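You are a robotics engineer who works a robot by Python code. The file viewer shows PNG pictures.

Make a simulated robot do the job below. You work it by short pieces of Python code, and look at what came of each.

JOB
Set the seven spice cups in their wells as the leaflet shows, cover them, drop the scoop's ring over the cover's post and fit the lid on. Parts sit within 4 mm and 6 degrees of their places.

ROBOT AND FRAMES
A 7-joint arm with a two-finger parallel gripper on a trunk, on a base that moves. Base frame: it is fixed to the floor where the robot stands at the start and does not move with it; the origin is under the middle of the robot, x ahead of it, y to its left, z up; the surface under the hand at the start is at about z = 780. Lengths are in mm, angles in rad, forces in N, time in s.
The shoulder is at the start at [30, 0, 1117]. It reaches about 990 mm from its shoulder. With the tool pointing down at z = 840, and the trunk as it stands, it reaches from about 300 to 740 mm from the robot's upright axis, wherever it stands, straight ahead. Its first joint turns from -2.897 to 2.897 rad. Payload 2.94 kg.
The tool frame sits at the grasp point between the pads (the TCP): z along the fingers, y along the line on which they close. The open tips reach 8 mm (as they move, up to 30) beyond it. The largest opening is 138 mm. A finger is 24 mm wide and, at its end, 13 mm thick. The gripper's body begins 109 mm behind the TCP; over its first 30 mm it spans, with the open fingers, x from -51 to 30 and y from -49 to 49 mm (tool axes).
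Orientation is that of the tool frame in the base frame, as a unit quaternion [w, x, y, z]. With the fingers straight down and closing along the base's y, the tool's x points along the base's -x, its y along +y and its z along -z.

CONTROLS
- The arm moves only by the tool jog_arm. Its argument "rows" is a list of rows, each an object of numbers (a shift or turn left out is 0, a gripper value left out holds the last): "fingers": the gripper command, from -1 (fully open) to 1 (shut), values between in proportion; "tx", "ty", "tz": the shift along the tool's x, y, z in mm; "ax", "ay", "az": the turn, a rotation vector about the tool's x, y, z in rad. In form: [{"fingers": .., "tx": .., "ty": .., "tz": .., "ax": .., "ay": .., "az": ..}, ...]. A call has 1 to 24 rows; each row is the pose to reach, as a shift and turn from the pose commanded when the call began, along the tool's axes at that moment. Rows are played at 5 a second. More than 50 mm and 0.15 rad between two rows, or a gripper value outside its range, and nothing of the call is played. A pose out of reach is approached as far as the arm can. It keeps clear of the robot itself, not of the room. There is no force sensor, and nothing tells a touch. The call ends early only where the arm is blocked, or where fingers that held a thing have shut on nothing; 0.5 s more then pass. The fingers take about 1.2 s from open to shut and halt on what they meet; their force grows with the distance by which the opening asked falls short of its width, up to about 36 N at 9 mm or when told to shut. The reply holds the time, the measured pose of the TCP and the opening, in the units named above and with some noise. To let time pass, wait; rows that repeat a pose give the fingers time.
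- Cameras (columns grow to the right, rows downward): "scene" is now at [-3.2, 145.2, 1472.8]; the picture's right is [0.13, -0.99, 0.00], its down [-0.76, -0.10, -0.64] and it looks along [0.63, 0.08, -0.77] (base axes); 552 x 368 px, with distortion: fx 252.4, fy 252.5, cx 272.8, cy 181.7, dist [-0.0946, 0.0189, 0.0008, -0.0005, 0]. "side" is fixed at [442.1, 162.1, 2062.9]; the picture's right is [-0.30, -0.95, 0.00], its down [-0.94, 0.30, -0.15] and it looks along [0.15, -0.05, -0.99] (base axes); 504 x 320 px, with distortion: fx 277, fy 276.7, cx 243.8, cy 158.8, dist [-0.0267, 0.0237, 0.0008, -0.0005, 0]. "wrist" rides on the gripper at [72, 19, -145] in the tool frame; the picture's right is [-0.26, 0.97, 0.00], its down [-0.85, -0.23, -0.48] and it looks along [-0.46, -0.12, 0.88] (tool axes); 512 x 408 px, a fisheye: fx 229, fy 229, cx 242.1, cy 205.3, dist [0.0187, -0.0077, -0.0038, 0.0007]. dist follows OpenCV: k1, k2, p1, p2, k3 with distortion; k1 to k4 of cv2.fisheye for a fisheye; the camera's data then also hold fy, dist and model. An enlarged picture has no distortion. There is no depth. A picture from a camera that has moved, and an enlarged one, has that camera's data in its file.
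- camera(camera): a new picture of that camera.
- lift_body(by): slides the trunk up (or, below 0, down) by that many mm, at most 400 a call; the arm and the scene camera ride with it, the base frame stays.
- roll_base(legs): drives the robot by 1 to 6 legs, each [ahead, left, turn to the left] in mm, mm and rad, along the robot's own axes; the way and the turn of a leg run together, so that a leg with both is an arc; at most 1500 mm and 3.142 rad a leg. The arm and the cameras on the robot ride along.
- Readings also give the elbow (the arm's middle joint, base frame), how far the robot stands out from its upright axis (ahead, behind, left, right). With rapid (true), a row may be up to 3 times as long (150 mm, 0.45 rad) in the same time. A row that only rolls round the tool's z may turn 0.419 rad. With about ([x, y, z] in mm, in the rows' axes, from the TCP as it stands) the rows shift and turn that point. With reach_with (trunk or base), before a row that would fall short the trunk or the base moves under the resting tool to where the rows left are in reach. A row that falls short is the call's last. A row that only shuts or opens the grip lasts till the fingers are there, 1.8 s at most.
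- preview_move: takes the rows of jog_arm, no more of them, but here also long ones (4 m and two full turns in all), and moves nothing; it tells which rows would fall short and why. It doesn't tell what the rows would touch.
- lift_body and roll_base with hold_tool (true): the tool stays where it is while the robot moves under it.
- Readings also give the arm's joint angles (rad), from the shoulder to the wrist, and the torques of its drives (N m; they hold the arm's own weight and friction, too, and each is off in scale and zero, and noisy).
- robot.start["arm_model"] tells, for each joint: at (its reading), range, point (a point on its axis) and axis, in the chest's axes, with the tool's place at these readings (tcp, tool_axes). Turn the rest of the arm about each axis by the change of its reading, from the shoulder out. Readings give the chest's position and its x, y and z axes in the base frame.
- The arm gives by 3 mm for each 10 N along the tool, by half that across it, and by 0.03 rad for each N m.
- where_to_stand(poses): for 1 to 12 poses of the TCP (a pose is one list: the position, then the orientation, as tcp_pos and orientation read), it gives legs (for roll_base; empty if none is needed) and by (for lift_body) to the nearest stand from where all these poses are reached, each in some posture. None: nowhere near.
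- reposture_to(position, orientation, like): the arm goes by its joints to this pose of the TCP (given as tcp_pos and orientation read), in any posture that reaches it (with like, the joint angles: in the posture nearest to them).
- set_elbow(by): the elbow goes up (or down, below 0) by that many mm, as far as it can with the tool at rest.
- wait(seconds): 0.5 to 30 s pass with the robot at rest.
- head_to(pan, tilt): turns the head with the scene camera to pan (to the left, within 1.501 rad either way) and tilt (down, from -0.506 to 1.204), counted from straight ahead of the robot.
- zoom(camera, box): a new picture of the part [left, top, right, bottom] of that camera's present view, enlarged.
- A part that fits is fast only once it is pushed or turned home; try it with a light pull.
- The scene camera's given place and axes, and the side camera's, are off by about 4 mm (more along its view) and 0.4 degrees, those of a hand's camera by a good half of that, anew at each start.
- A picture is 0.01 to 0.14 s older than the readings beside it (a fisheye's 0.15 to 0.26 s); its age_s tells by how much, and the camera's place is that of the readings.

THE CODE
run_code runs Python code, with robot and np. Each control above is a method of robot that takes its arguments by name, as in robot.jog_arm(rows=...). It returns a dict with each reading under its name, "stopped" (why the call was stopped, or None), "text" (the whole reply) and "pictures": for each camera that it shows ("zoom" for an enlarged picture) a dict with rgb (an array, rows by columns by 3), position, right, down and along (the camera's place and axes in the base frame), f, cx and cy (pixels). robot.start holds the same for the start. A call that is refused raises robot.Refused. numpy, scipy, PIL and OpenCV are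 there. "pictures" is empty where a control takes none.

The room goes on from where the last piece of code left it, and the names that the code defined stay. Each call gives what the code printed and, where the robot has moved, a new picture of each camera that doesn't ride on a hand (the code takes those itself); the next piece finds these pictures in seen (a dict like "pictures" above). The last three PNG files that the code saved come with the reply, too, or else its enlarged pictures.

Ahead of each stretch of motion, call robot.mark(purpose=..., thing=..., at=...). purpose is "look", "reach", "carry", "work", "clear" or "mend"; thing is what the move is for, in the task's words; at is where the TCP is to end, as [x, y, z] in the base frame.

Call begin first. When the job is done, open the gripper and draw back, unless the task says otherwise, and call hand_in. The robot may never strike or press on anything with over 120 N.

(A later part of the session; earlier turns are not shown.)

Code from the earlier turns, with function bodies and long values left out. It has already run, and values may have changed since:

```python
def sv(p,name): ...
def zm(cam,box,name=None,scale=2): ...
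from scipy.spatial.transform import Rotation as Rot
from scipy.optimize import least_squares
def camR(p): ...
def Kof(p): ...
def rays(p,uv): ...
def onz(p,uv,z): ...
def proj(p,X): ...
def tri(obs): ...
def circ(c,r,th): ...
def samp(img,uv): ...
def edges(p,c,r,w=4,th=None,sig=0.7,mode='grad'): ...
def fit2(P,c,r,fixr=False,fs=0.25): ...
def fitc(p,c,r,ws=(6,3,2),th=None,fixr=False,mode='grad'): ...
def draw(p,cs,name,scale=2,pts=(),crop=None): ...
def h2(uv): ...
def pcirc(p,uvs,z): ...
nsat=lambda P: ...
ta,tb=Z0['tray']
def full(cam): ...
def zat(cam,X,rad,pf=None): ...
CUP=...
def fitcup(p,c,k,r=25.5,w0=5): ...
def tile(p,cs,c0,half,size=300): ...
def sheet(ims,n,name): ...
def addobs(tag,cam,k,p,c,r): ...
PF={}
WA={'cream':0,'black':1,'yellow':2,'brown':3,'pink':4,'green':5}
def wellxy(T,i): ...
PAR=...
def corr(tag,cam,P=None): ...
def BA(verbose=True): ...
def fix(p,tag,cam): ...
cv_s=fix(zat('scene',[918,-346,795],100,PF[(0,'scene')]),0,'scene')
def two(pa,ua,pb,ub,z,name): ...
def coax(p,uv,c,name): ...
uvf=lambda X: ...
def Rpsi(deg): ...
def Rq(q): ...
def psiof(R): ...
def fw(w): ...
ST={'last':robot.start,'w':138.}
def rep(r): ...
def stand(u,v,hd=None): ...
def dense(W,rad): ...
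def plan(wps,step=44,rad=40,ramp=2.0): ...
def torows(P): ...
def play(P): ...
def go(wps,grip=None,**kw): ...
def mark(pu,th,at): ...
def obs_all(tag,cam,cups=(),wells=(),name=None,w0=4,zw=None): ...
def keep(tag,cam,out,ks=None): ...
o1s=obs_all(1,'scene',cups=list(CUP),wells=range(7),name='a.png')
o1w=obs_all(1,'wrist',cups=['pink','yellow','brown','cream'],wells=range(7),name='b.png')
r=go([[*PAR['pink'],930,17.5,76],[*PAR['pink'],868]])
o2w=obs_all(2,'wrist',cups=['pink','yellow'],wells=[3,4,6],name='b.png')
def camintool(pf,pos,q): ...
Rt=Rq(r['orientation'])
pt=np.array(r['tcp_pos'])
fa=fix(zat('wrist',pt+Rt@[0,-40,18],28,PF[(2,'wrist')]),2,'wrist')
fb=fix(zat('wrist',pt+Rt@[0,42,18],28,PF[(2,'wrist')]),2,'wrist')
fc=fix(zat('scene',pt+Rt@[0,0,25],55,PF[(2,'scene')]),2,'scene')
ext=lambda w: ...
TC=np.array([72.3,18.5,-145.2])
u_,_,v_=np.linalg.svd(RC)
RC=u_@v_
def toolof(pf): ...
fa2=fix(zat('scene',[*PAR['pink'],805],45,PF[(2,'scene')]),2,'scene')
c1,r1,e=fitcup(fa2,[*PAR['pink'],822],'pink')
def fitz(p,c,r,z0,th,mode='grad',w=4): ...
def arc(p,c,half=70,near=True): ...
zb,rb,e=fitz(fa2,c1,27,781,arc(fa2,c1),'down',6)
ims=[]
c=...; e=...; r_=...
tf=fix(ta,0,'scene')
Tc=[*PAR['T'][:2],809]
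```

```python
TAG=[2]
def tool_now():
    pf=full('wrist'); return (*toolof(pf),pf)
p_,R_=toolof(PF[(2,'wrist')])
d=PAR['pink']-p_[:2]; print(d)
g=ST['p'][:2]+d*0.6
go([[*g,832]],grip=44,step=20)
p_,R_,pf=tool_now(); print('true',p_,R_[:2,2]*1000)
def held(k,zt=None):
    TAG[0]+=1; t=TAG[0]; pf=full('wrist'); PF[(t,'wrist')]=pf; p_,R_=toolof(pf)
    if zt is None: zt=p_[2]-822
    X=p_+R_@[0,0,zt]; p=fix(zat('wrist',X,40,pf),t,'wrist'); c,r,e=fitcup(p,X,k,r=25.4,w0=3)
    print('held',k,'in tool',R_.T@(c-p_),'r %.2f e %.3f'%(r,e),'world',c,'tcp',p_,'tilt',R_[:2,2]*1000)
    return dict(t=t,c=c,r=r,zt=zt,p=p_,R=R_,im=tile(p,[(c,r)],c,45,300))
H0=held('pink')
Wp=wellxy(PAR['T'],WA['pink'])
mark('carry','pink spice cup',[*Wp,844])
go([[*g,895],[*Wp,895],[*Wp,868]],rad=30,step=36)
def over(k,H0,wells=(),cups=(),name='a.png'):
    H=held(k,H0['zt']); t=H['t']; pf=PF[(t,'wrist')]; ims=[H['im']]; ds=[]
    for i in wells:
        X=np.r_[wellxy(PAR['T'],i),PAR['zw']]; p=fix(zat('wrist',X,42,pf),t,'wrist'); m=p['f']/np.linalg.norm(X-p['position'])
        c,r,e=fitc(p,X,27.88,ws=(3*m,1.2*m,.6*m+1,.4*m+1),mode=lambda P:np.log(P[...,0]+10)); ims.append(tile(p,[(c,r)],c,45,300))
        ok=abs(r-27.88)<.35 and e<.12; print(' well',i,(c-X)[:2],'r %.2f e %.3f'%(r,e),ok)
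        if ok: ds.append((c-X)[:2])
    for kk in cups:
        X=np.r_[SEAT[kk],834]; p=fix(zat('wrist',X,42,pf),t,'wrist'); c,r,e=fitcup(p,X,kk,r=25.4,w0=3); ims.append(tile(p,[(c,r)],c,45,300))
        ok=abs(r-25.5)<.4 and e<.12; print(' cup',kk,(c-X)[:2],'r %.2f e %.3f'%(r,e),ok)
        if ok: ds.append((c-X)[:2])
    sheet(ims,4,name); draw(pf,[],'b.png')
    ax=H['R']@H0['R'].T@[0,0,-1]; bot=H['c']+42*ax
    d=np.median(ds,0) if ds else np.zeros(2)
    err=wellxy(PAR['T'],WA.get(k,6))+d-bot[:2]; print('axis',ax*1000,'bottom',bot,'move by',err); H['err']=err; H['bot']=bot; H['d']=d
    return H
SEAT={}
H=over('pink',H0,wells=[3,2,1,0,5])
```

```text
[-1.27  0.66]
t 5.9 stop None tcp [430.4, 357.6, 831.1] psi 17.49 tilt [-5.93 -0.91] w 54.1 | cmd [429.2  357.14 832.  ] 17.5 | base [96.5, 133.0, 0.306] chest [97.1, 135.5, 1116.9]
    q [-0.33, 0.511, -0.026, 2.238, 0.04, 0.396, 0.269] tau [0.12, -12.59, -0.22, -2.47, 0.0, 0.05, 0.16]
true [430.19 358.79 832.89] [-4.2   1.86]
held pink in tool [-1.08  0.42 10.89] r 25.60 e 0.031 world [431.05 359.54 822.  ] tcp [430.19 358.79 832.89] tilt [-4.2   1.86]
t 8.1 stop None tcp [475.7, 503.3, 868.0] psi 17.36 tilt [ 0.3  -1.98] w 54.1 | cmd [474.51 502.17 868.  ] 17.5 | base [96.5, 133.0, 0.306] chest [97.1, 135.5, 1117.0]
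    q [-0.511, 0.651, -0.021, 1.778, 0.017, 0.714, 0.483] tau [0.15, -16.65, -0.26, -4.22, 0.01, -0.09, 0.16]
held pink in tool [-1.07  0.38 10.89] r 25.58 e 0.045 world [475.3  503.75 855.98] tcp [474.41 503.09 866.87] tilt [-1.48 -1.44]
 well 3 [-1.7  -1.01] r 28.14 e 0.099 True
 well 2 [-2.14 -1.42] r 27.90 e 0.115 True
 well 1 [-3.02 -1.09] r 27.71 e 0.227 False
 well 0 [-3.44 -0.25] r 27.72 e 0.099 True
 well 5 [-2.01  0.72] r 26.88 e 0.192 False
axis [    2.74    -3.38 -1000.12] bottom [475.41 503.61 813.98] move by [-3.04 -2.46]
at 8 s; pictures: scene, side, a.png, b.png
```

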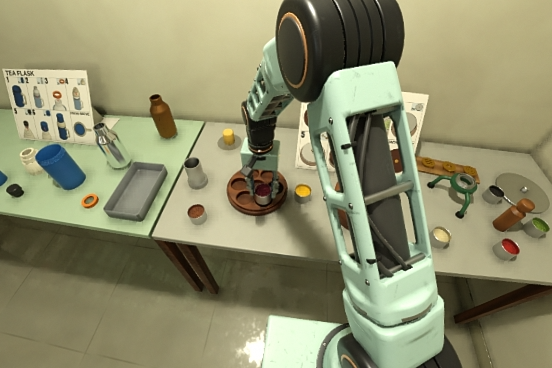

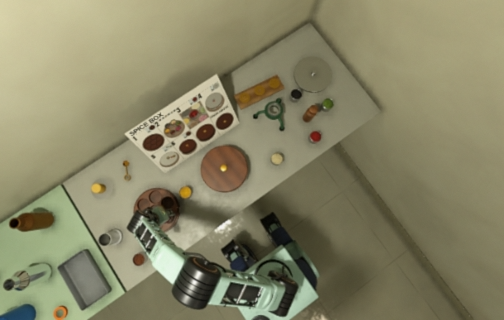

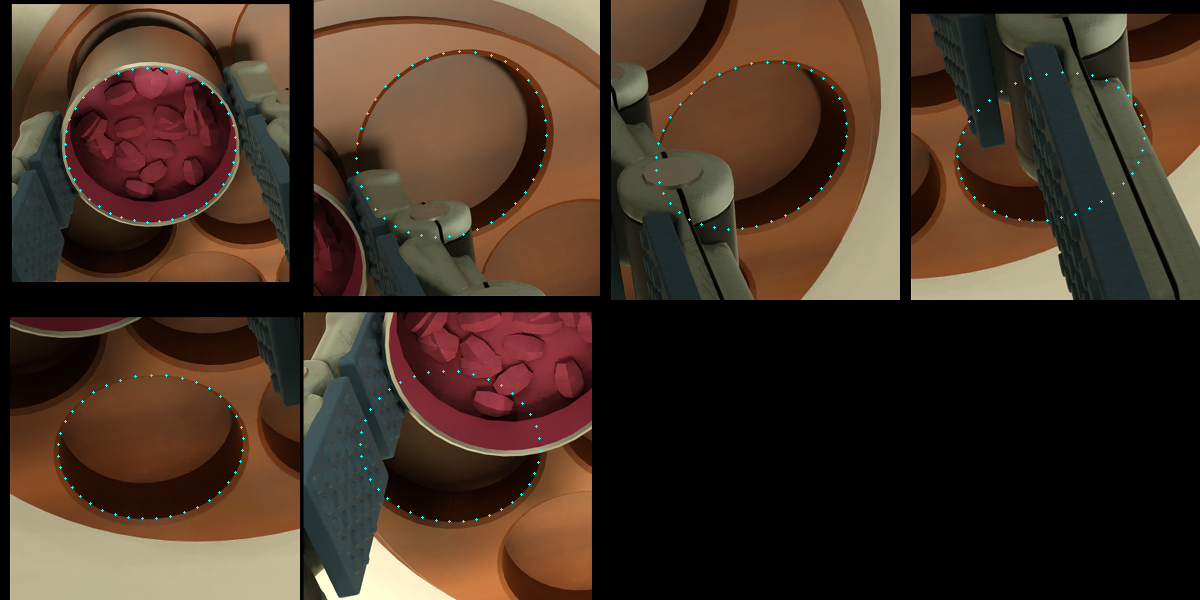

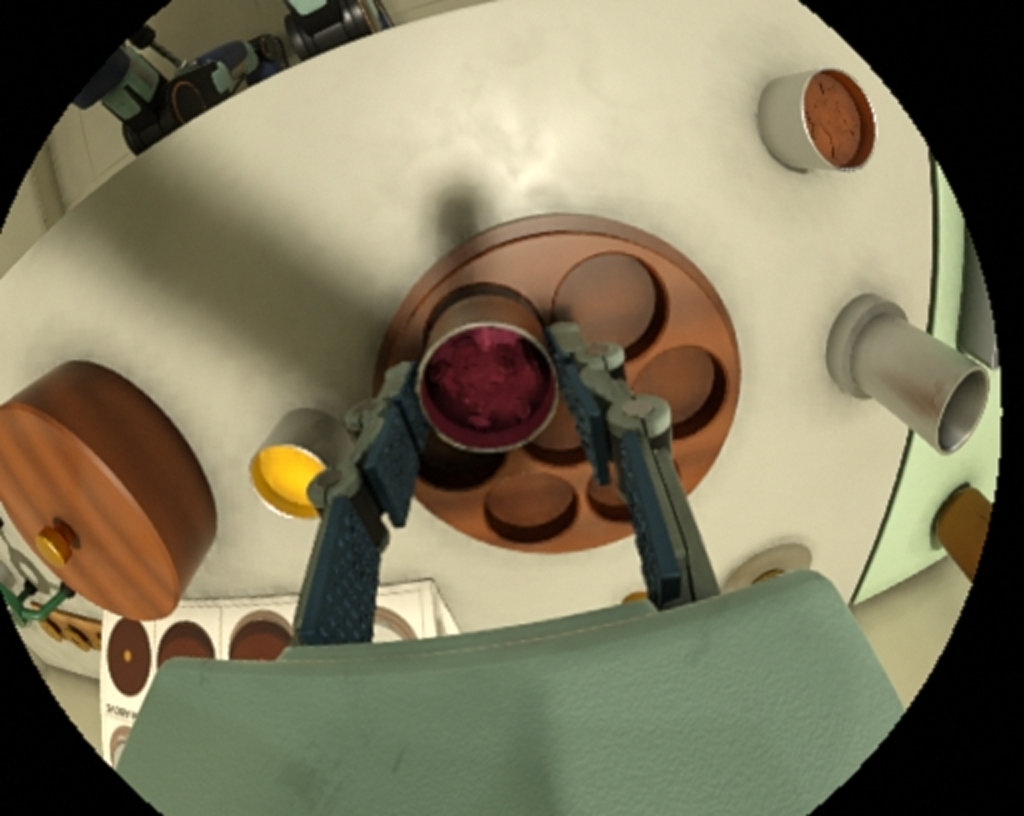

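```python
lred=lambda P:np.log(P[...,0]+10)
def cupmode(k): return nsat if k not in('black','cream') else (lambda P:P[...,2]) if k=='black' else (lambda P:-(P[...,0]-P[...,2])/(P[...,0]+20))
def moved(p,x,piv):
    dR=Rot.from_rotvec(np.array(x[3:6])/1000).as_matrix(); q=dict(p); q['position']=piv+dR@(p['position']-piv)+x[:3]
    for k in('right','down','along'): q[k]=dR@p[k]
    return q
def posefit(items,piv,x0=None,prior=(3,3,2,3,3,8),wmm=(4,2,1,.6)):
    x=np.zeros(6) if x0 is None else np.array(x0,float)
    for w in wmm:
        Q=[]
        for p,c,r,mode,th in items:
            m=p['f']/np.dot(np.array(c)-p['position'],p['along']); Q.append(edges(moved(p,x,piv),c,r,w*m+.7,th,mode=mode))
        def f(x):
            res=[(np.linalg.norm(np.atleast_2d(onz(moved(p,x,piv),q,c[2]))[:,:2]-c[:2],axis=1)-r)/.15 for (p,c,r,_,_),q in zip(items,Q) if len(q)]
            return np.concatenate(res+[x/np.array(prior)*2])
        s=least_squares(f,x,loss='cauchy',f_scale=max(1,w*1.5)); x=s.x
    return x,float(np.mean(abs(s.fun)<1.5)),int(np.sum(abs(s.fun)<1.5))
RI={k:25.4 for k in CUP}
def newtag(cam):
    TAG[0]+=1; PF[(TAG[0],cam)]=full(cam); return TAG[0],PF[(TAG[0],cam)]
def trayfit(cam,skip=()):
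    t,pf=newtag(cam); items=[]; Tc=np.r_[PAR['T'][:2],810.]; filled={WA.get(k,6):k for k in SEAT}
    for i in range(7):
        if i in skip: continue
        if i in filled: k=filled[i]; c=np.r_[SEAT[k],834.]; items.append((fix(zat(cam,c,42,pf),t,cam),c,RI[k],cupmode(k),None))
        else: c=np.r_[wellxy(PAR['T'],i),PAR['zw']]; items.append((fix(zat(cam,c,42,pf),t,cam),c,28.0,lred,None))
    x,fr,n=posefit(items,Tc); print(cam,'tray fit',x,round(fr,2),n)
    get=lambda X,rad: moved(fix(zat(cam,X,rad,pf),t,cam),x,Tc)
    return get,[(c,r) for _,c,r,_,_ in items],x,t
def over(k,zr,cams=('wrist','scene')):
    ims=[]; out={}; W=wellxy(PAR['T'],WA.get(k,6)); ob=[]
    for cam in cams:
        get,cs,x,t=trayfit(cam); X=np.r_[ST['p'][:2],zr]; p=get(X-[0,0,10],48); c,r,e=fitcup(p,X,k,r=25.4,w0=5)
        o=p['position']; cr=o+(c-o)*RI[k]/r; print('  rim-well at z',zr,c[:2]-W,'r %.2f e %.3f'%(r,e),'| by radius',cr[:2]-W,'z %.1f'%cr[2]); out[cam]=(c,cr); ob.append((p,proj(p,c)[0]))
        big=get(np.r_[PAR['T'][:2],815],115); ims.append(tile(big,cs+[(c,r)],np.r_[PAR['T'][:2],815],115,500)); ims.append(tile(p,[(c,r),(c-[0,0,41.5],27)],c-[0,0,12],46,500))
    if len(ob)==2: X,e=tri(ob); print('  triangulated',X[:2]-W,'z %.1f'%X[2],np.round(e,2))
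    sheet(ims,2,'a.png'); return out
o=over('pink',858)
```

```text
wrist tray fit [ 1.19 -0.02  2.59 -5.44  2.57 -0.68] 0.48 384
  rim-well at z 858 [2.55 1.88] r 25.73 e 0.062 | by radius [1.57 1.83] z 860.0
scene tray fit [-0.44 -0.49  1.19 -0.07 -2.16 -1.6 ] 0.48 374
  rim-well at z 858 [0.74 1.21] r 25.37 e 0.098 | by radius [1.2  1.46] z 857.3
  triangulated [3.55 2.2 ] z 854.7 [0.59 0.59]
at 8 s; pictures: a.png
```

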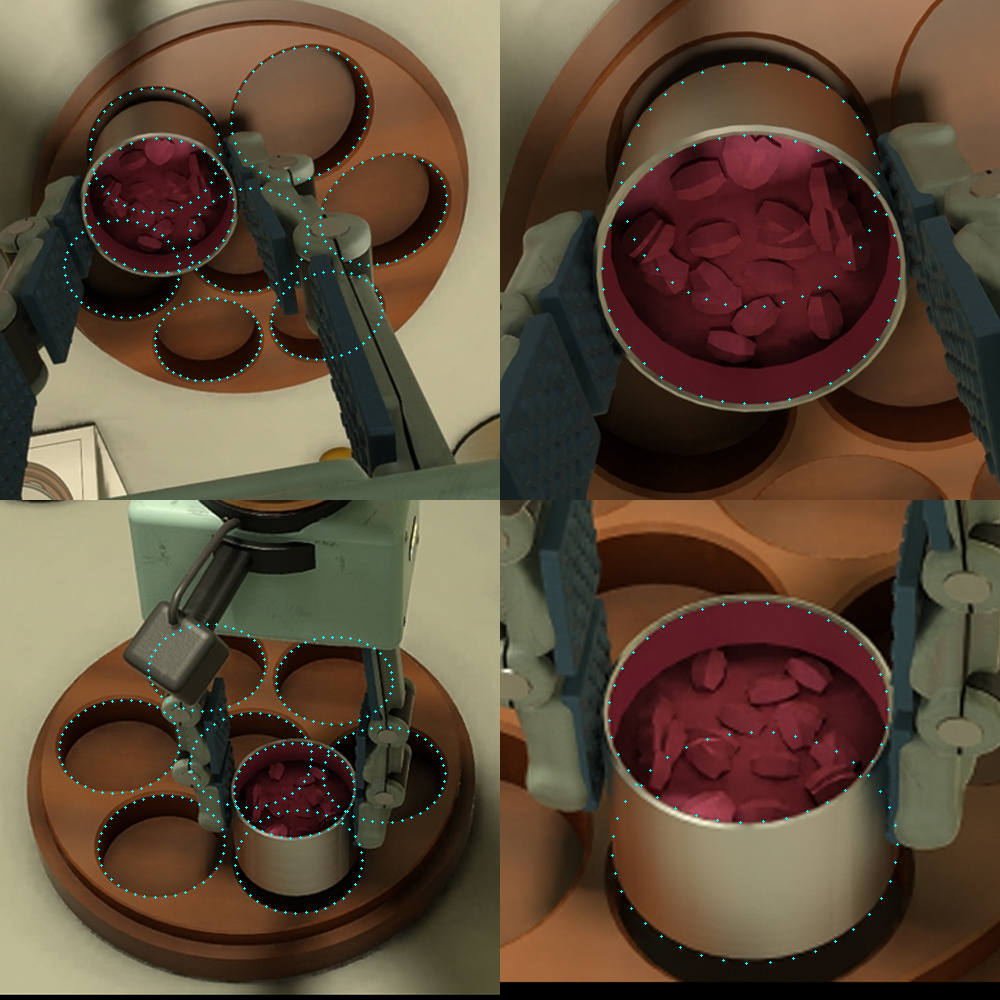

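```python
def lower(dxy,z,zmid=None):
    g=ST['p'][:2]+dxy; z0=ST['p'][2]; zs=[z0-1.5,z0-5,z0-10]; zs+=list(np.linspace(z0-10,z,4)[1:])
    return play([[*g,zz,ST['psi'],ST['w']] for zz in zs])
lower([-1.6,-1.7],844.3)
o=over('pink',834.3)
```

```text
t 9.6 stop None tcp [474.2, 501.9, 843.6] psi 17.61 tilt [-1.67 -2.28] w 54.1 | cmd [472.91 500.47 844.3 ] 17.5 | base [96.5, 133.0, 0.306] chest [97.2, 135.6, 1117.0]
    q [-0.508, 0.695, -0.019, 1.787, 0.017, 0.661, 0.48] tau [0.43, -16.54, -0.04, -4.06, 0.07, -0.03, 0.1]
wrist tray fit [ 0.48 -0.56  3.48 -3.94  1.54 -1.73] 0.58 477
  rim-well at z 834.3 [ 1.57 -0.46] r 25.96 e 0.041 | by radius [-0.09 -0.55] z 837.7
scene tray fit [-0.33 -0.38  1.    0.13  5.26  3.14] 0.48 374
  rim-well at z 834.3 [ 0.37 -0.75] r 25.39 e 0.096 | by radius [ 0.47 -0.7 ] z 834.1
  triangulated [ 2.02 -0.23] z 832.5 [0.44 0.44]
at 10 s; pictures: scene, side, a.png
```

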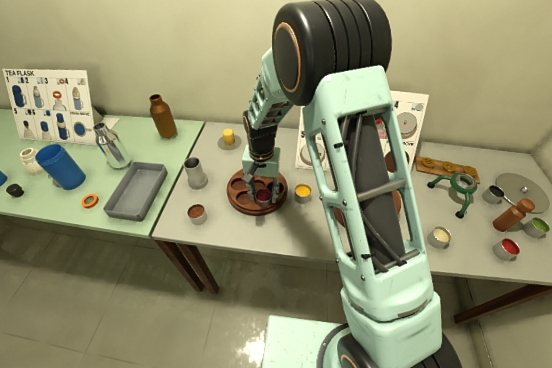

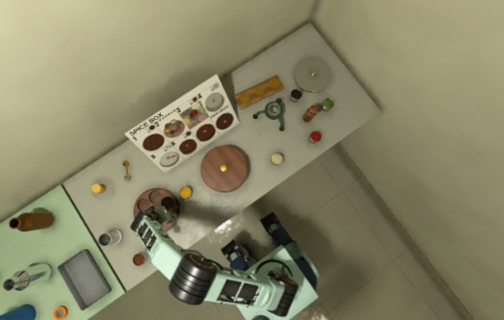

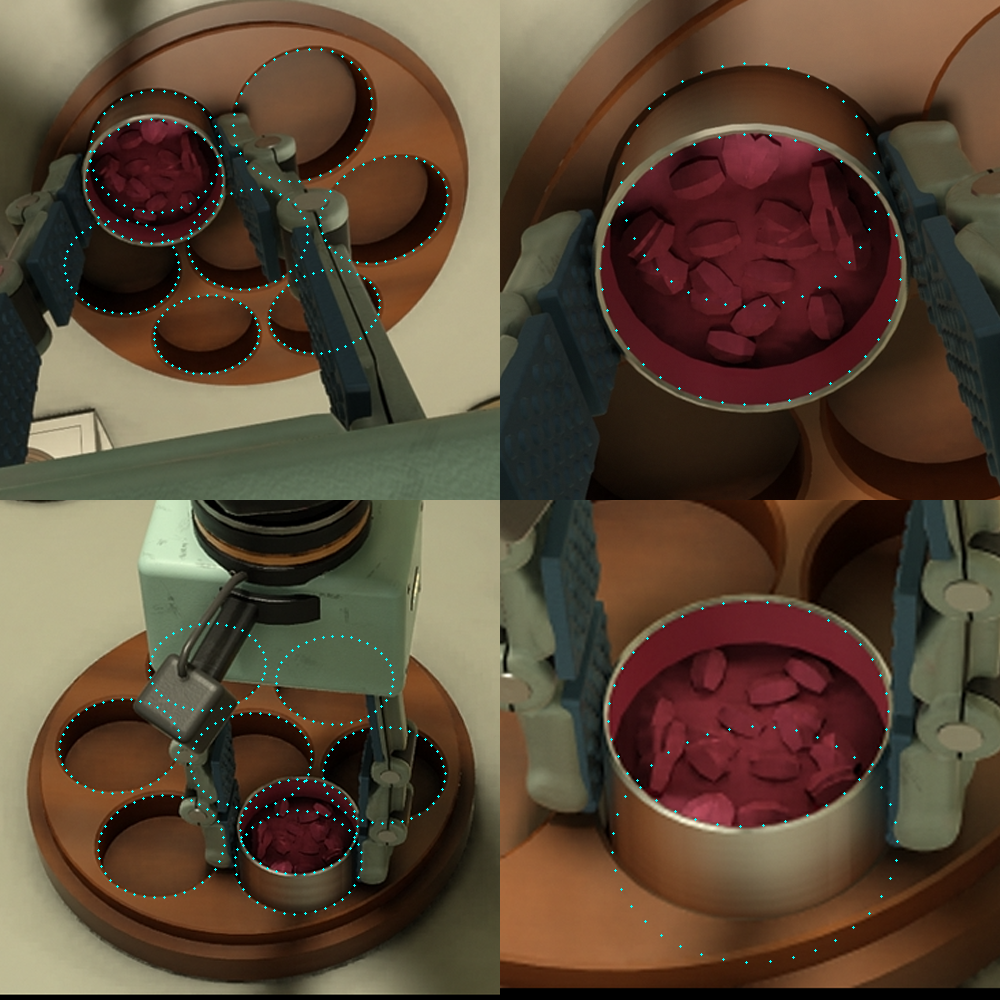

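```python
def trayfit(cam,skip=()):
    t,pf=newtag(cam); items=[]; Tc=np.r_[PAR['T'][:2],810.]; filled={WA.get(k,6):k for k in SEAT}; cs=[]
    for i in range(7):
        if i in skip: continue
        if i in filled: k=filled[i]; c=np.r_[SEAT[k],834.]; items.append((fix(zat(cam,c,42,pf),t,cam),c,RI[k],cupmode(k),None)); cs.append((c,RI[k]))
        else:
            c=np.r_[wellxy(PAR['T'],i),PAR['zw']]; p=fix(zat(cam,c,42,pf),t,cam); items.append((p,c,27.92,lred,arc(p,c,75,False))); items.append((p,np.r_[c[:2],810],29.42,lred,arc(p,c,50,True))); cs.append((c,28))
    x,fr,n=posefit(items,Tc); print(cam,'tray fit',x,round(fr,2),n)
    get=lambda X,rad: moved(fix(zat(cam,X,rad,pf),t,cam),x,Tc)
    return get,cs,x,t
def release(k,w=68):
    mark('clear',k,ST['p']); play([[*ST['p'],ST['psi'],w]])
def seatcheck(k,cams=('wrist','scene')):
    o=over(k,834,cams); c=np.mean([v[0][:2] for v in o.values()],0); SEAT[k]=c; return o
release('pink spice cup')
o=seatcheck('pink')
mark('reach','brown spice cup',[*PAR['brown'],832])
B=PAR['brown']-[.7,.7]
go([[*ST['p'][:2],895,17.5,68],[*B,895,77,76],[*B,866]],rad=30)
def hover(k):
    t,pf=newtag('wrist'); p_,R_=toolof(pf); X=np.r_[PAR[k],822.]
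    p=fix(zat('wrist',X,45,pf),t,'wrist'); c,r,e=fitcup(p,X,k,w0=5); o=p['position']; cr=o+(c-o)*RI[k]/r
    a=R_.T@(c-p_); b=R_.T@(cr-p_); print(k,'world',c,'r %.2f e %.3f'%(r,e),'in tool',a,'by radius',b)
    sheet([tile(p,[(c,r)],c,45,408),pf['rgb'][:,52:460].copy()],2,'b.png')
    return (Rpsi(ST['psi'])@((a+b)/2))[:2]
d=hover('brown'); print(d)
```

```text
t 10.2 stop None tcp [474.2, 501.9, 843.7] psi 17.38 tilt [ 0.3  -1.98] w 67.6 | cmd [472.91 500.47 844.3 ] 17.5 | base [96.5, 133.0, 0.306] chest [97.1, 135.5, 1117.0]
    q [-0.508, 0.695, -0.019, 1.787, 0.017, 0.661, 0.48] tau [0.23, -15.65, -0.5, -4.23, 0.04, 0.1, 0.11]
wrist tray fit [ 0.39 -0.68  0.34 -1.65  0.81 -0.81] 0.75 602
  rim-well at z 834 [ 0.09 -0.72] r 25.41 e 0.033 | by radius [ 0.05 -0.73] z 834.1
scene tray fit [-0.21 -0.23  0.59 -0.45 -0.17 -0.07] 0.59 452
  rim-well at z 834 [ 0.1  -0.65] r 25.41 e 0.073 | by radius [-0.11 -0.76] z 834.3
  triangulated [ 0.03 -0.73] z 834.1 [0. 0.]
t 13.0 stop None tcp [338.0, 667.6, 866.2] psi 76.93 tilt [1.57 1.24] w 76.8 | cmd [337.96 667.19 866.  ] 77.0 | base [96.5, 133.0, 0.306] chest [97.1, 135.5, 1116.9]
    q [-0.726, 0.806, 0.23, 1.506, -0.222, 0.855, -0.002] tau [-0.04, -18.16, 1.24, -4.69, 0.01, -0.09, 0.21]
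brown world [336.21 666.43 822.  ] r 25.41 e 0.024 in tool [ 0.19  0.21 43.61] by radius [ 0.21  0.22 43.56]
[-0.26 -0.15]
at 13 s; pictures: scene, side, a.png, b.png
```

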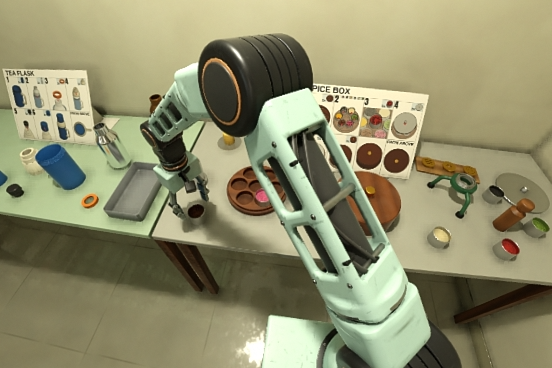

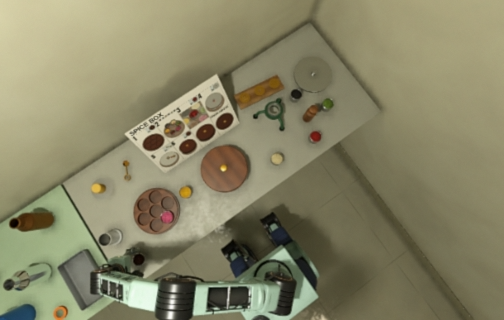

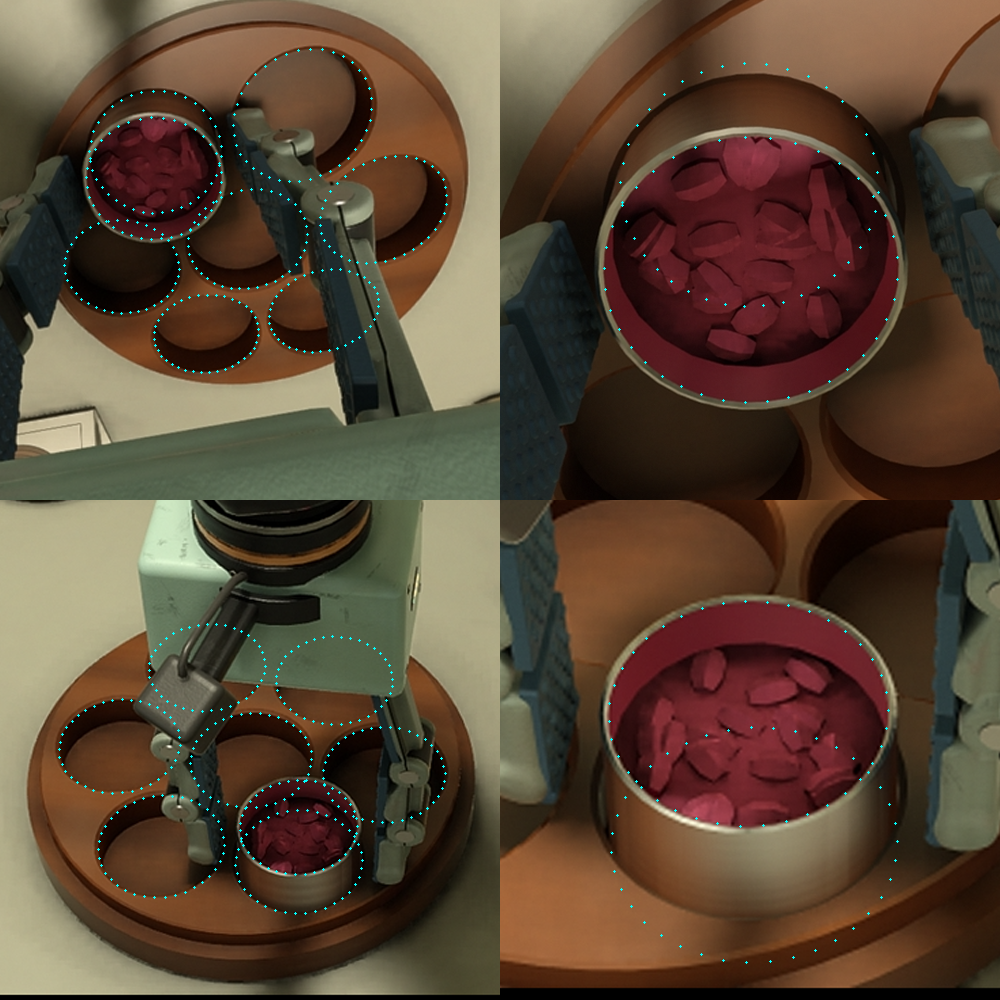

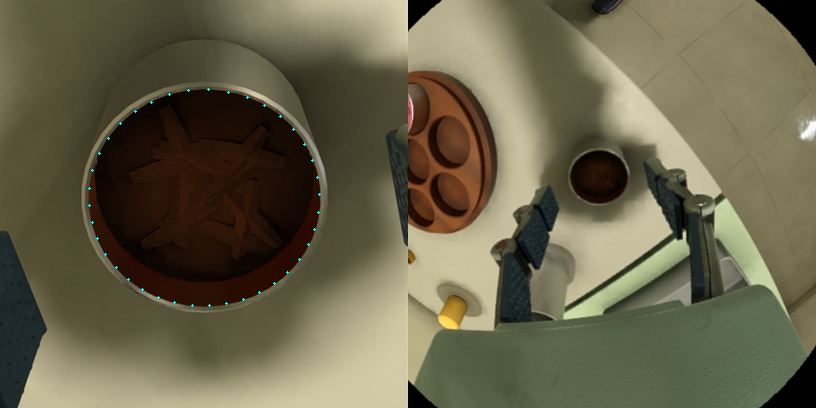

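```python
def pick(k,d,z=832):
    g=ST['p'][:2]+d-(Rpsi(ST['psi'])@[0,.4,0])[:2]
    r=go([[*g,z]],grip=44,step=20)
    assert 51<r['gripper_width']<57
def carry(k,psi,zc=900,via=(),zh=868):
    W=wellxy(PAR['T'],WA.get(k,6)); mark('carry',k+' spice cup',[*W,zh-24]); W=W-[1,.7]
    pre=[[*ST['p'][:2],zc]] if ST['p'][2]<zc-1 else []
    go(pre+list(via)+[[*W,zc,psi],[*W,zh]],rad=25,step=40)
pick('brown',d); carry('brown',77,zc=895)
o=over('brown',858)
```

```text
t 15.1 stop None tcp [339.2, 667.8, 832.1] psi 76.84 tilt [1.57 1.24] w 53.4 | cmd [338.1  666.95 832.  ] 77.0 | base [96.5, 133.0, 0.306] chest [97.1, 135.5, 1116.9]
    q [-0.733, 0.866, 0.218, 1.508, -0.234, 0.796, 0.005] tau [0.21, -18.11, 1.57, -4.55, 0.04, 0.01, 0.13]
t 17.2 stop None tcp [455.4, 561.0, 868.3] psi 76.84 tilt [1.57 1.24] w 53.4 | cmd [455.18 560.76 868.  ] 77.0 | base [96.5, 133.0, 0.306] chest [97.1, 135.5, 1117.0]
    q [-0.435, 0.726, 0.227, 1.655, -0.213, 0.785, -0.279] tau [0.04, -17.14, 1.21, -4.45, -0.02, -0.06, 0.18]
wrist tray fit [ 1.33 -0.34 -0.99 -3.35  3.    1.62] 0.72 597
  rim-well at z 858 [-0.3  -0.68] r 25.39 e 0.028 | by radius [-0.3  -0.67] z 858.0
scene tray fit [-0.38 -0.32  0.79  0.5  -0.27  0.58] 0.66 530
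  rim-well at z 858 [-0.83 -0.29] r 25.37 e 0.097 | by radius [-0.42  0.  ] z 857.4
  triangulated [-0.02  0.11] z 856.6 [0.2 0.2]
at 17 s; pictures: scene, side, a.png
```

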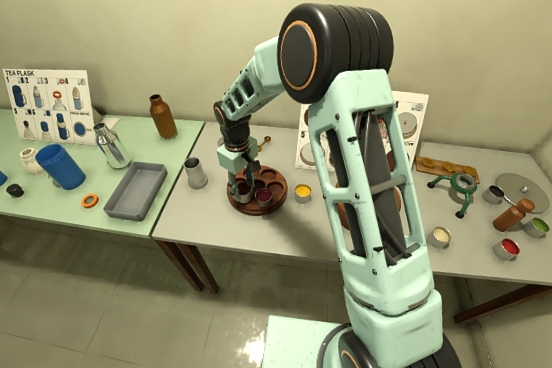

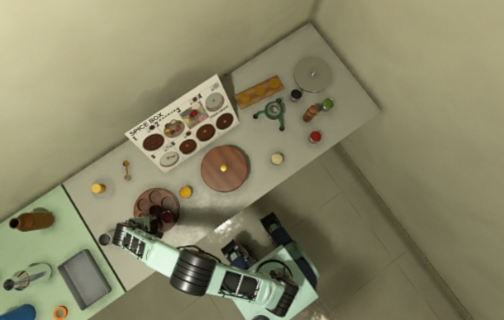

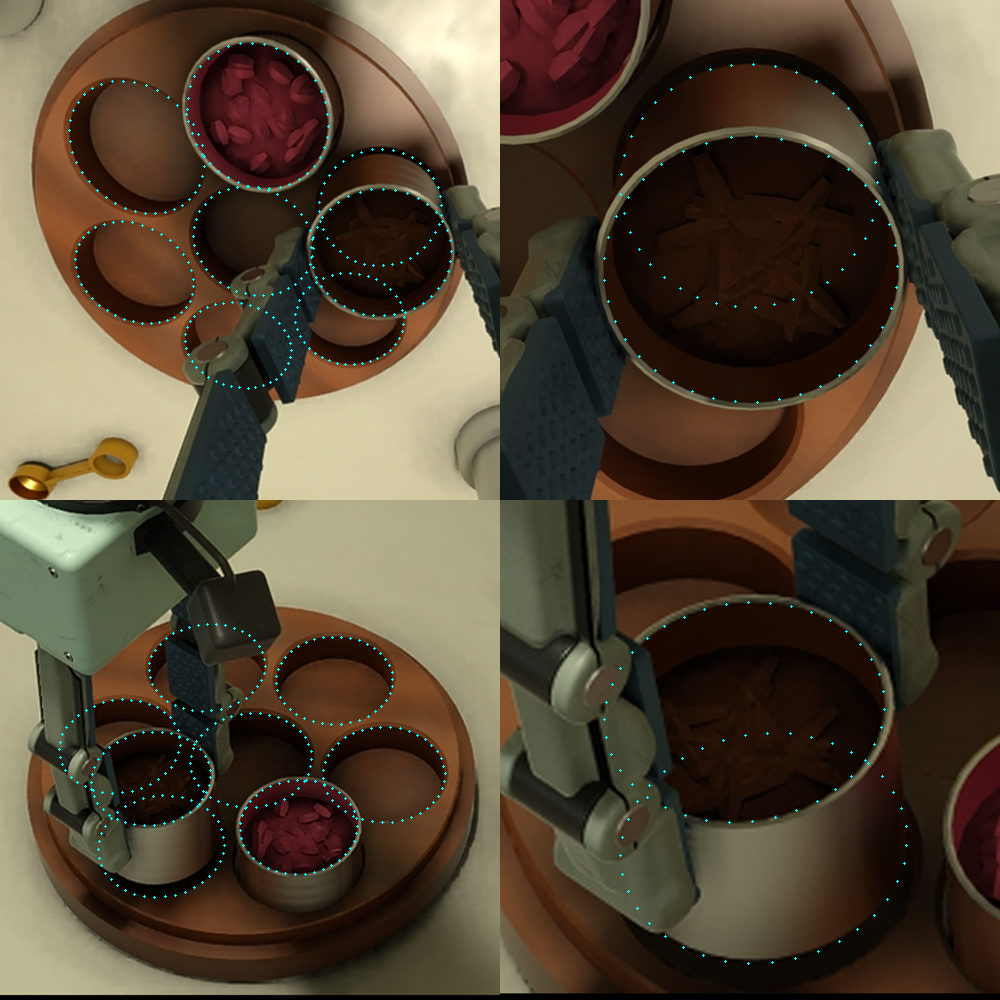

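```python
def seat(k,dxy,z=844.3,w=68):
    r=lower(dxy,z); assert abs(r['tcp_pos'][2]-z)<2.5
    o=over(k,834.3,('wrist',)); assert abs(o['wrist'][1][2]-834.3)<2.5
    release(k+' spice cup',w); return seatcheck(k,('wrist',))
seat('brown',[.1,.3])
mark('reach','yellow spice cup',[*PAR['yellow'],832])
B=PAR['yellow']-[.7,.7]
go([[*ST['p'][:2],890,77,68],[*B,890,47,72],[*B,866]],rad=25)
d=hover('yellow'); print(d)
```

```text
t 18.9 stop None tcp [455.1, 560.8, 844.3] psi 76.84 tilt [1.57 1.24] w 53.4 | cmd [455.28 561.06 844.3 ] 77.0 | base [96.5, 133.0, 0.306] chest [97.2, 135.5, 1116.9]
    q [-0.442, 0.768, 0.216, 1.658, -0.225, 0.738, -0.272] tau [0.14, -16.44, 1.46, -4.31, 0.03, 0.22, 0.13]
wrist tray fit [ 1.37 -0.13 -1.05 -1.   -0.05  0.28] 0.75 605
  rim-well at z 834.3 [-0.83 -0.06] r 25.39 e 0.024 | by radius [-0.81 -0.03] z 834.2
t 19.4 stop None tcp [455.0, 560.8, 844.3] psi 76.84 tilt [1.57 1.24] w 68.3 | cmd [455.28 561.06 844.3 ] 77.0 | base [96.5, 133.0, 0.306] chest [97.1, 135.5, 1117.0]
    q [-0.442, 0.77, 0.216, 1.656, -0.225, 0.738, -0.272] tau [0.09, -16.96, 1.42, -4.12, 0.0, 0.05, 0.18]
wrist tray fit [ 1.4  -0.22 -0.96 -0.71 -0.56  0.14] 0.73 599
  rim-well at z 834 [-0.84 -0.22] r 25.32 e 0.025 | by radius [-0.73 -0.01] z 833.5
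t 21.4 stop None tcp [556.2, 395.7, 866.7] psi 47.29 tilt [-6.3  -0.57] w 71.6 | cmd [554.97 396.73 866.  ] 47.0 | base [96.5, 133.0, 0.306] chest [97.1, 135.4, 1117.0]
    q [-0.147, 0.653, 0.101, 1.784, -0.089, 0.714, -0.225] tau [-0.34, -16.09, 0.2, -3.99, -0.05, -0.12, 0.2]
yellow world [553.9  397.62 822.  ] r 25.22 e 0.045 in tool [ 0.38  1.08 44.18] by radius [-0.14  0.95 45.52]
[-0.82  0.61]
at 21 s; pictures: scene, side, a.png, b.png
```

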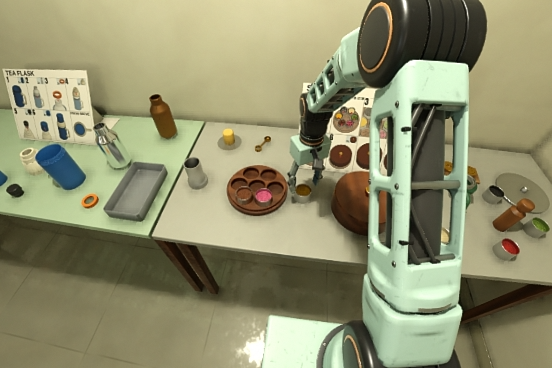

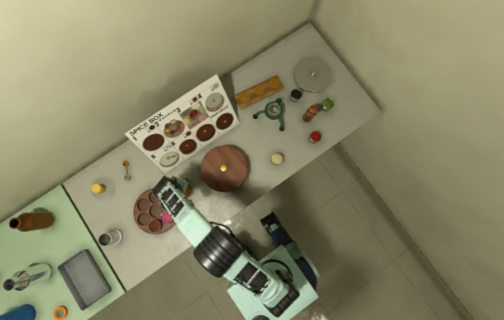

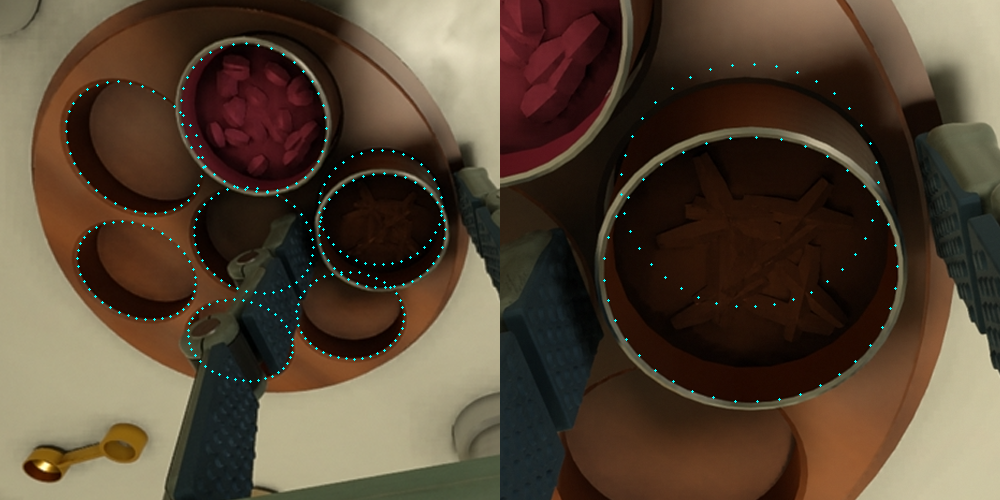

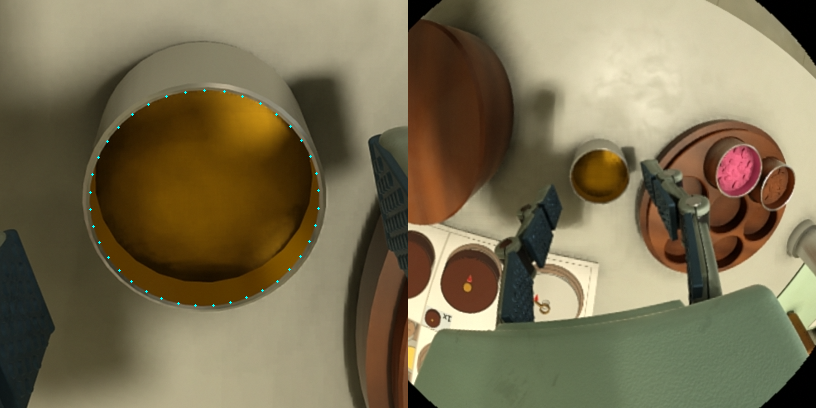

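```python
pick('yellow',d); carry('yellow',37,zc=902)
o=over('yellow',858)
```

```text
t 23.6 stop None tcp [554.6, 397.8, 831.9] psi 46.92 tilt [-1.59  3.67] w 53.4 | cmd [554.44 397.06 832.  ] 47.0 | base [96.5, 133.0, 0.306] chest [97.1, 135.5, 1116.9]
    q [-0.157, 0.719, 0.091, 1.791, -0.098, 0.637, -0.211] tau [0.03, -16.05, 0.21, -3.82, 0.0, -0.01, 0.14]
t 26.1 stop None tcp [498.3, 606.9, 868.5] psi 36.98 tilt [1.26 2.53] w 53.4 | cmd [497.36 606.28 868.  ] 37.0 | base [96.5, 133.0, 0.306] chest [97.1, 135.5, 1116.9]
    q [-0.541, 0.859, 0.075, 1.37, -0.068, 0.913, 0.291] tau [0.13, -19.36, 0.47, -5.02, 0.04, 0.08, 0.08]
wrist tray fit [ 0.97 -0.67 -1.21 -2.55 -0.43 -1.04] 0.79 658
  rim-well at z 858 [-0.29  0.31] r 25.26 e 0.047 | by radius [0.08 0.47] z 857.2
scene tray fit [-0.35 -0.34  0.86  0.46  0.26  0.36] 0.71 575
  rim-well at z 858 [-0.36  0.27] r 25.39 e 0.058 | by radius [-0.1   0.46] z 857.6
  triangulated [-0.14  0.39] z 857.6 [0.02 0.02]
at 26 s; pictures: scene, side, a.png
```

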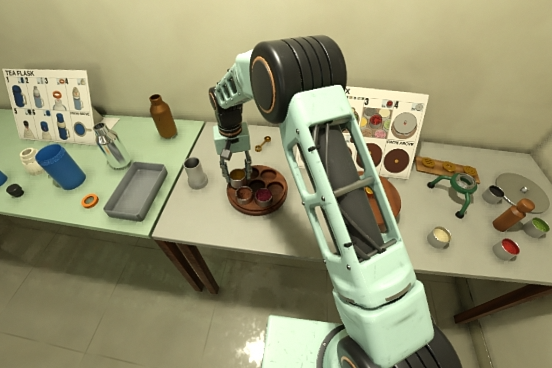

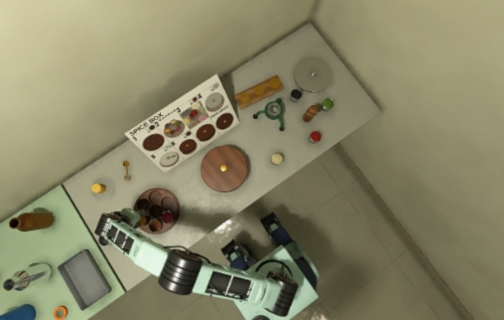

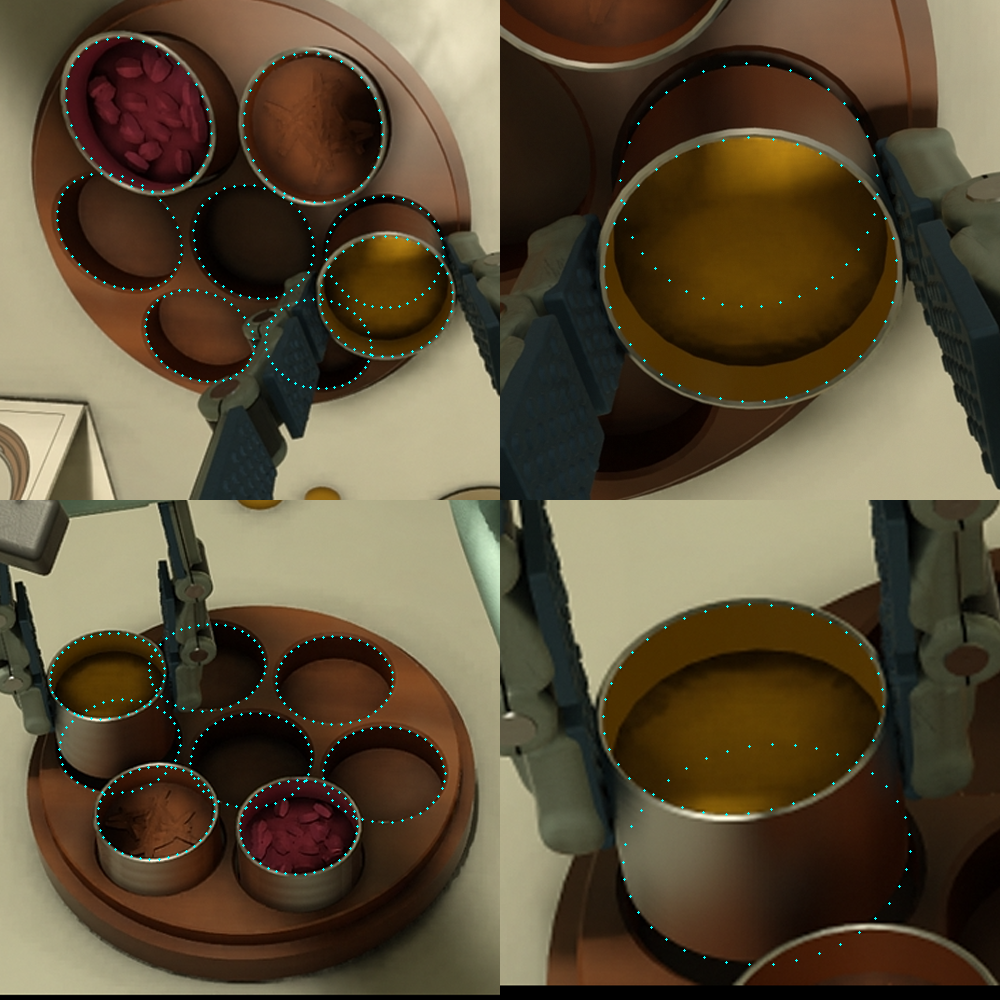

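```python
seat('yellow',[0,-.4])
mark('reach','black spice cup',[*PAR['black'],832])
vnow=lambda: uvf(ST['last']['robot x, y, heading'])
def pre(X,u,v):
    # where the hand has to be now, so that it is over X after the side-step
    x,y,h=ST['last']['robot x, y, heading']; loc=uvf(X)-[u,v]
    return np.array([x,y])+np.array([[np.cos(h),-np.sin(h)],[np.sin(h),np.cos(h)]])@loc
B=pre(PAR['black'],133,-160)
go([[*ST['p'][:2],915,37,68],[*B,965,35,72]],rad=35,step=47)
stand(133,-160)
d=hover('black'); print(d)
```

```text
t 27.8 stop None tcp [498.7, 606.2, 844.4] psi 36.98 tilt [-0.63  1.9 ] w 53.4 | cmd [497.36 605.88 844.3 ] 37.0 | base [96.5, 133.0, 0.306] chest [97.1, 135.5, 1116.9]
    q [-0.543, 0.897, 0.072, 1.374, -0.072, 0.873, 0.291] tau [0.27, -19.74, 0.34, -4.7, 0.02, -0.11, 0.15]
wrist tray fit [ 1.33  0.37 -0.09 -2.9   0.4  -1.38] 0.75 607
  rim-well at z 834.3 [0.39 0.34] r 25.40 e 0.043 | by radius [0.39 0.34] z 834.3
t 28.6 stop None tcp [498.8, 606.2, 844.4] psi 36.98 tilt [1.26 2.53] w 67.6 | cmd [497.36 605.88 844.3 ] 37.0 | base [96.5, 133.0, 0.306] chest [97.1, 135.5, 1116.9]
    q [-0.543, 0.897, 0.072, 1.374, -0.072, 0.873, 0.291] tau [0.2, -18.8, 0.34, -4.89, 0.01, 0.02, 0.13]
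wrist tray fit [ 1.21  0.23 -0.3  -2.89  0.29 -1.5 ] 0.75 600
  rim-well at z 834 [0.38 0.19] r 25.42 e 0.046 | by radius [0.33 0.17] z 834.1
t 32.5 stop None tcp [760.5, 22.6, 966.4] psi 35.28 tilt [-4.42  0.69] w 70.7 | cmd [760.83  22.54 965.  ] 35.0 | base [96.5, 133.0, 0.306] chest [97.0, 135.5, 1117.0]
    q [0.497, 0.901, 0.005, 0.984, -0.003, 1.26, -0.803] tau [-0.22, -20.2, -0.59, -5.57, -0.08, -0.03, 0.21]
t 35.2 stop None tcp [837.6, -225.3, 965.5] psi 35.02 tilt [-2.51  1.31] w 70.7 | cmd [ 837.6 -225.3  965.5] 35.0 | base [175.3, -112.3, 0.306] chest [177.3, -110.5, 1116.6]
    q [0.497, 0.901, 0.005, 0.988, -0.005, 1.257, -0.803] tau [-0.3, -20.2, -0.31, -5.5, -0.02, -0.07, 0.19]
    stand [ 134.03 -159.31]
black world [ 838.34 -226.98  822.  ] r 25.51 e 0.018 in tool [ -0.16  -3.14 143.82] by radius [  0.15  -3.05 142.62]
[ 1.78 -2.53]
at 35 s; pictures: scene, side, a.png, b.png
```

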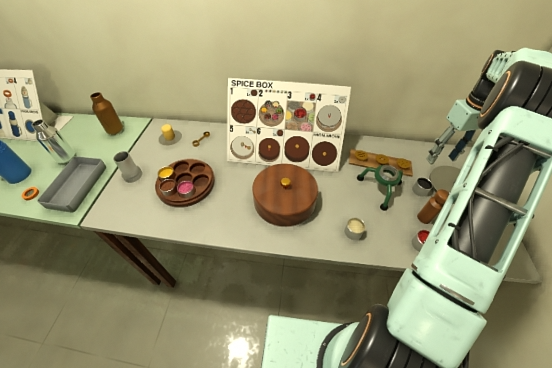

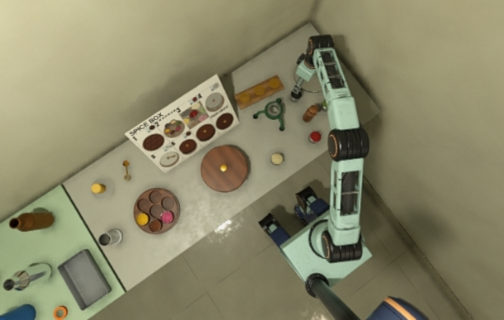

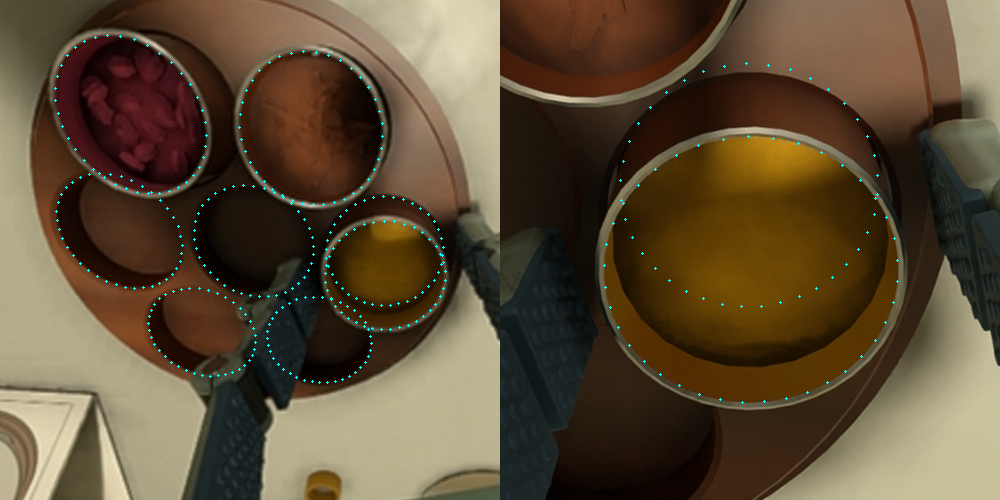

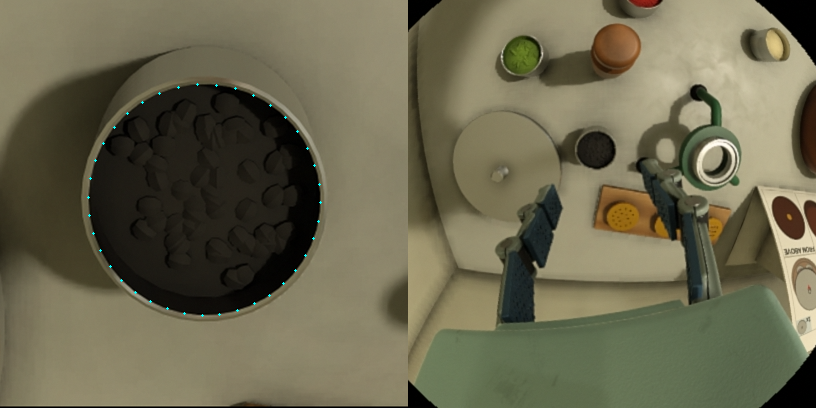

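```python
t=TAG[0]; pf=PF[(t,'wrist')]; RI['black']=25.5
pm=fix(zat('wrist',[725,-250,905],45,pf),t,'wrist'); c,r,e=fitc(pm,[724,-249,908],20,ws=(25,8,3),mode=nsat); print('mill',c,r,e)
X,e=tri([(pm,proj(pm,c)[0]),(cv_s,h2((507,482)))]); print('mill top',X,e)
for k in('green','cream'):
    p=fix(zat('wrist',np.r_[PAR[k],822],45,pf),t,'wrist'); print(k,fitcup(p,np.r_[PAR[k],822],k),PAR[k])
cv_w=fix(zat('wrist',[923,-352,792],105,pf),t,'wrist'); draw(cv_w,[],'c.png')
assert X[2]<925
pick('black',d*.8)
H0=held('black'); sheet([H0['im']],1,'a.png'); draw(PF[(TAG[0],'wrist')],[],'b.png')
```

```text
mill [ 725.42 -250.2   908.  ] 22.638964186949824 0.3877881756112611
mill top [ 726.07 -250.06  910.73] [0.19611125038346508, 0.19611125038334062]
green (array([ 748.51, -356.52,  822.  ]), np.float64(25.361988368599853), 0.06596527214844805) [ 749.33 -355.89]
cream (array([573.94, -41.57, 822.  ]), np.float64(25.897216572086567), 0.15769165346856973) [575.   -42.19]
t 38.1 stop None tcp [838.8, -226.9, 831.6] psi 35.02 tilt [-4.41  0.7 ] w 53.3 | cmd [ 839.25 -227.65  832.  ] 35.0 | base [175.3, -112.0, 0.306] chest [175.5, -110.7, 1118.3]
    q [0.501, 1.072, 0.007, 1.054, -0.007, 1.021, -0.803] tau [0.16, -21.11, -0.22, -5.23, -0.04, -0.04, 0.17]
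held black in tool [0.38 0.69 8.78] r 25.38 e 0.022 world [ 836.88 -226.42  822.  ] tcp [ 837.63 -226.77  830.77] tilt [-4.76  0.1 ]
at 38 s; pictures: scene, side, c.png, a.png, b.png
```

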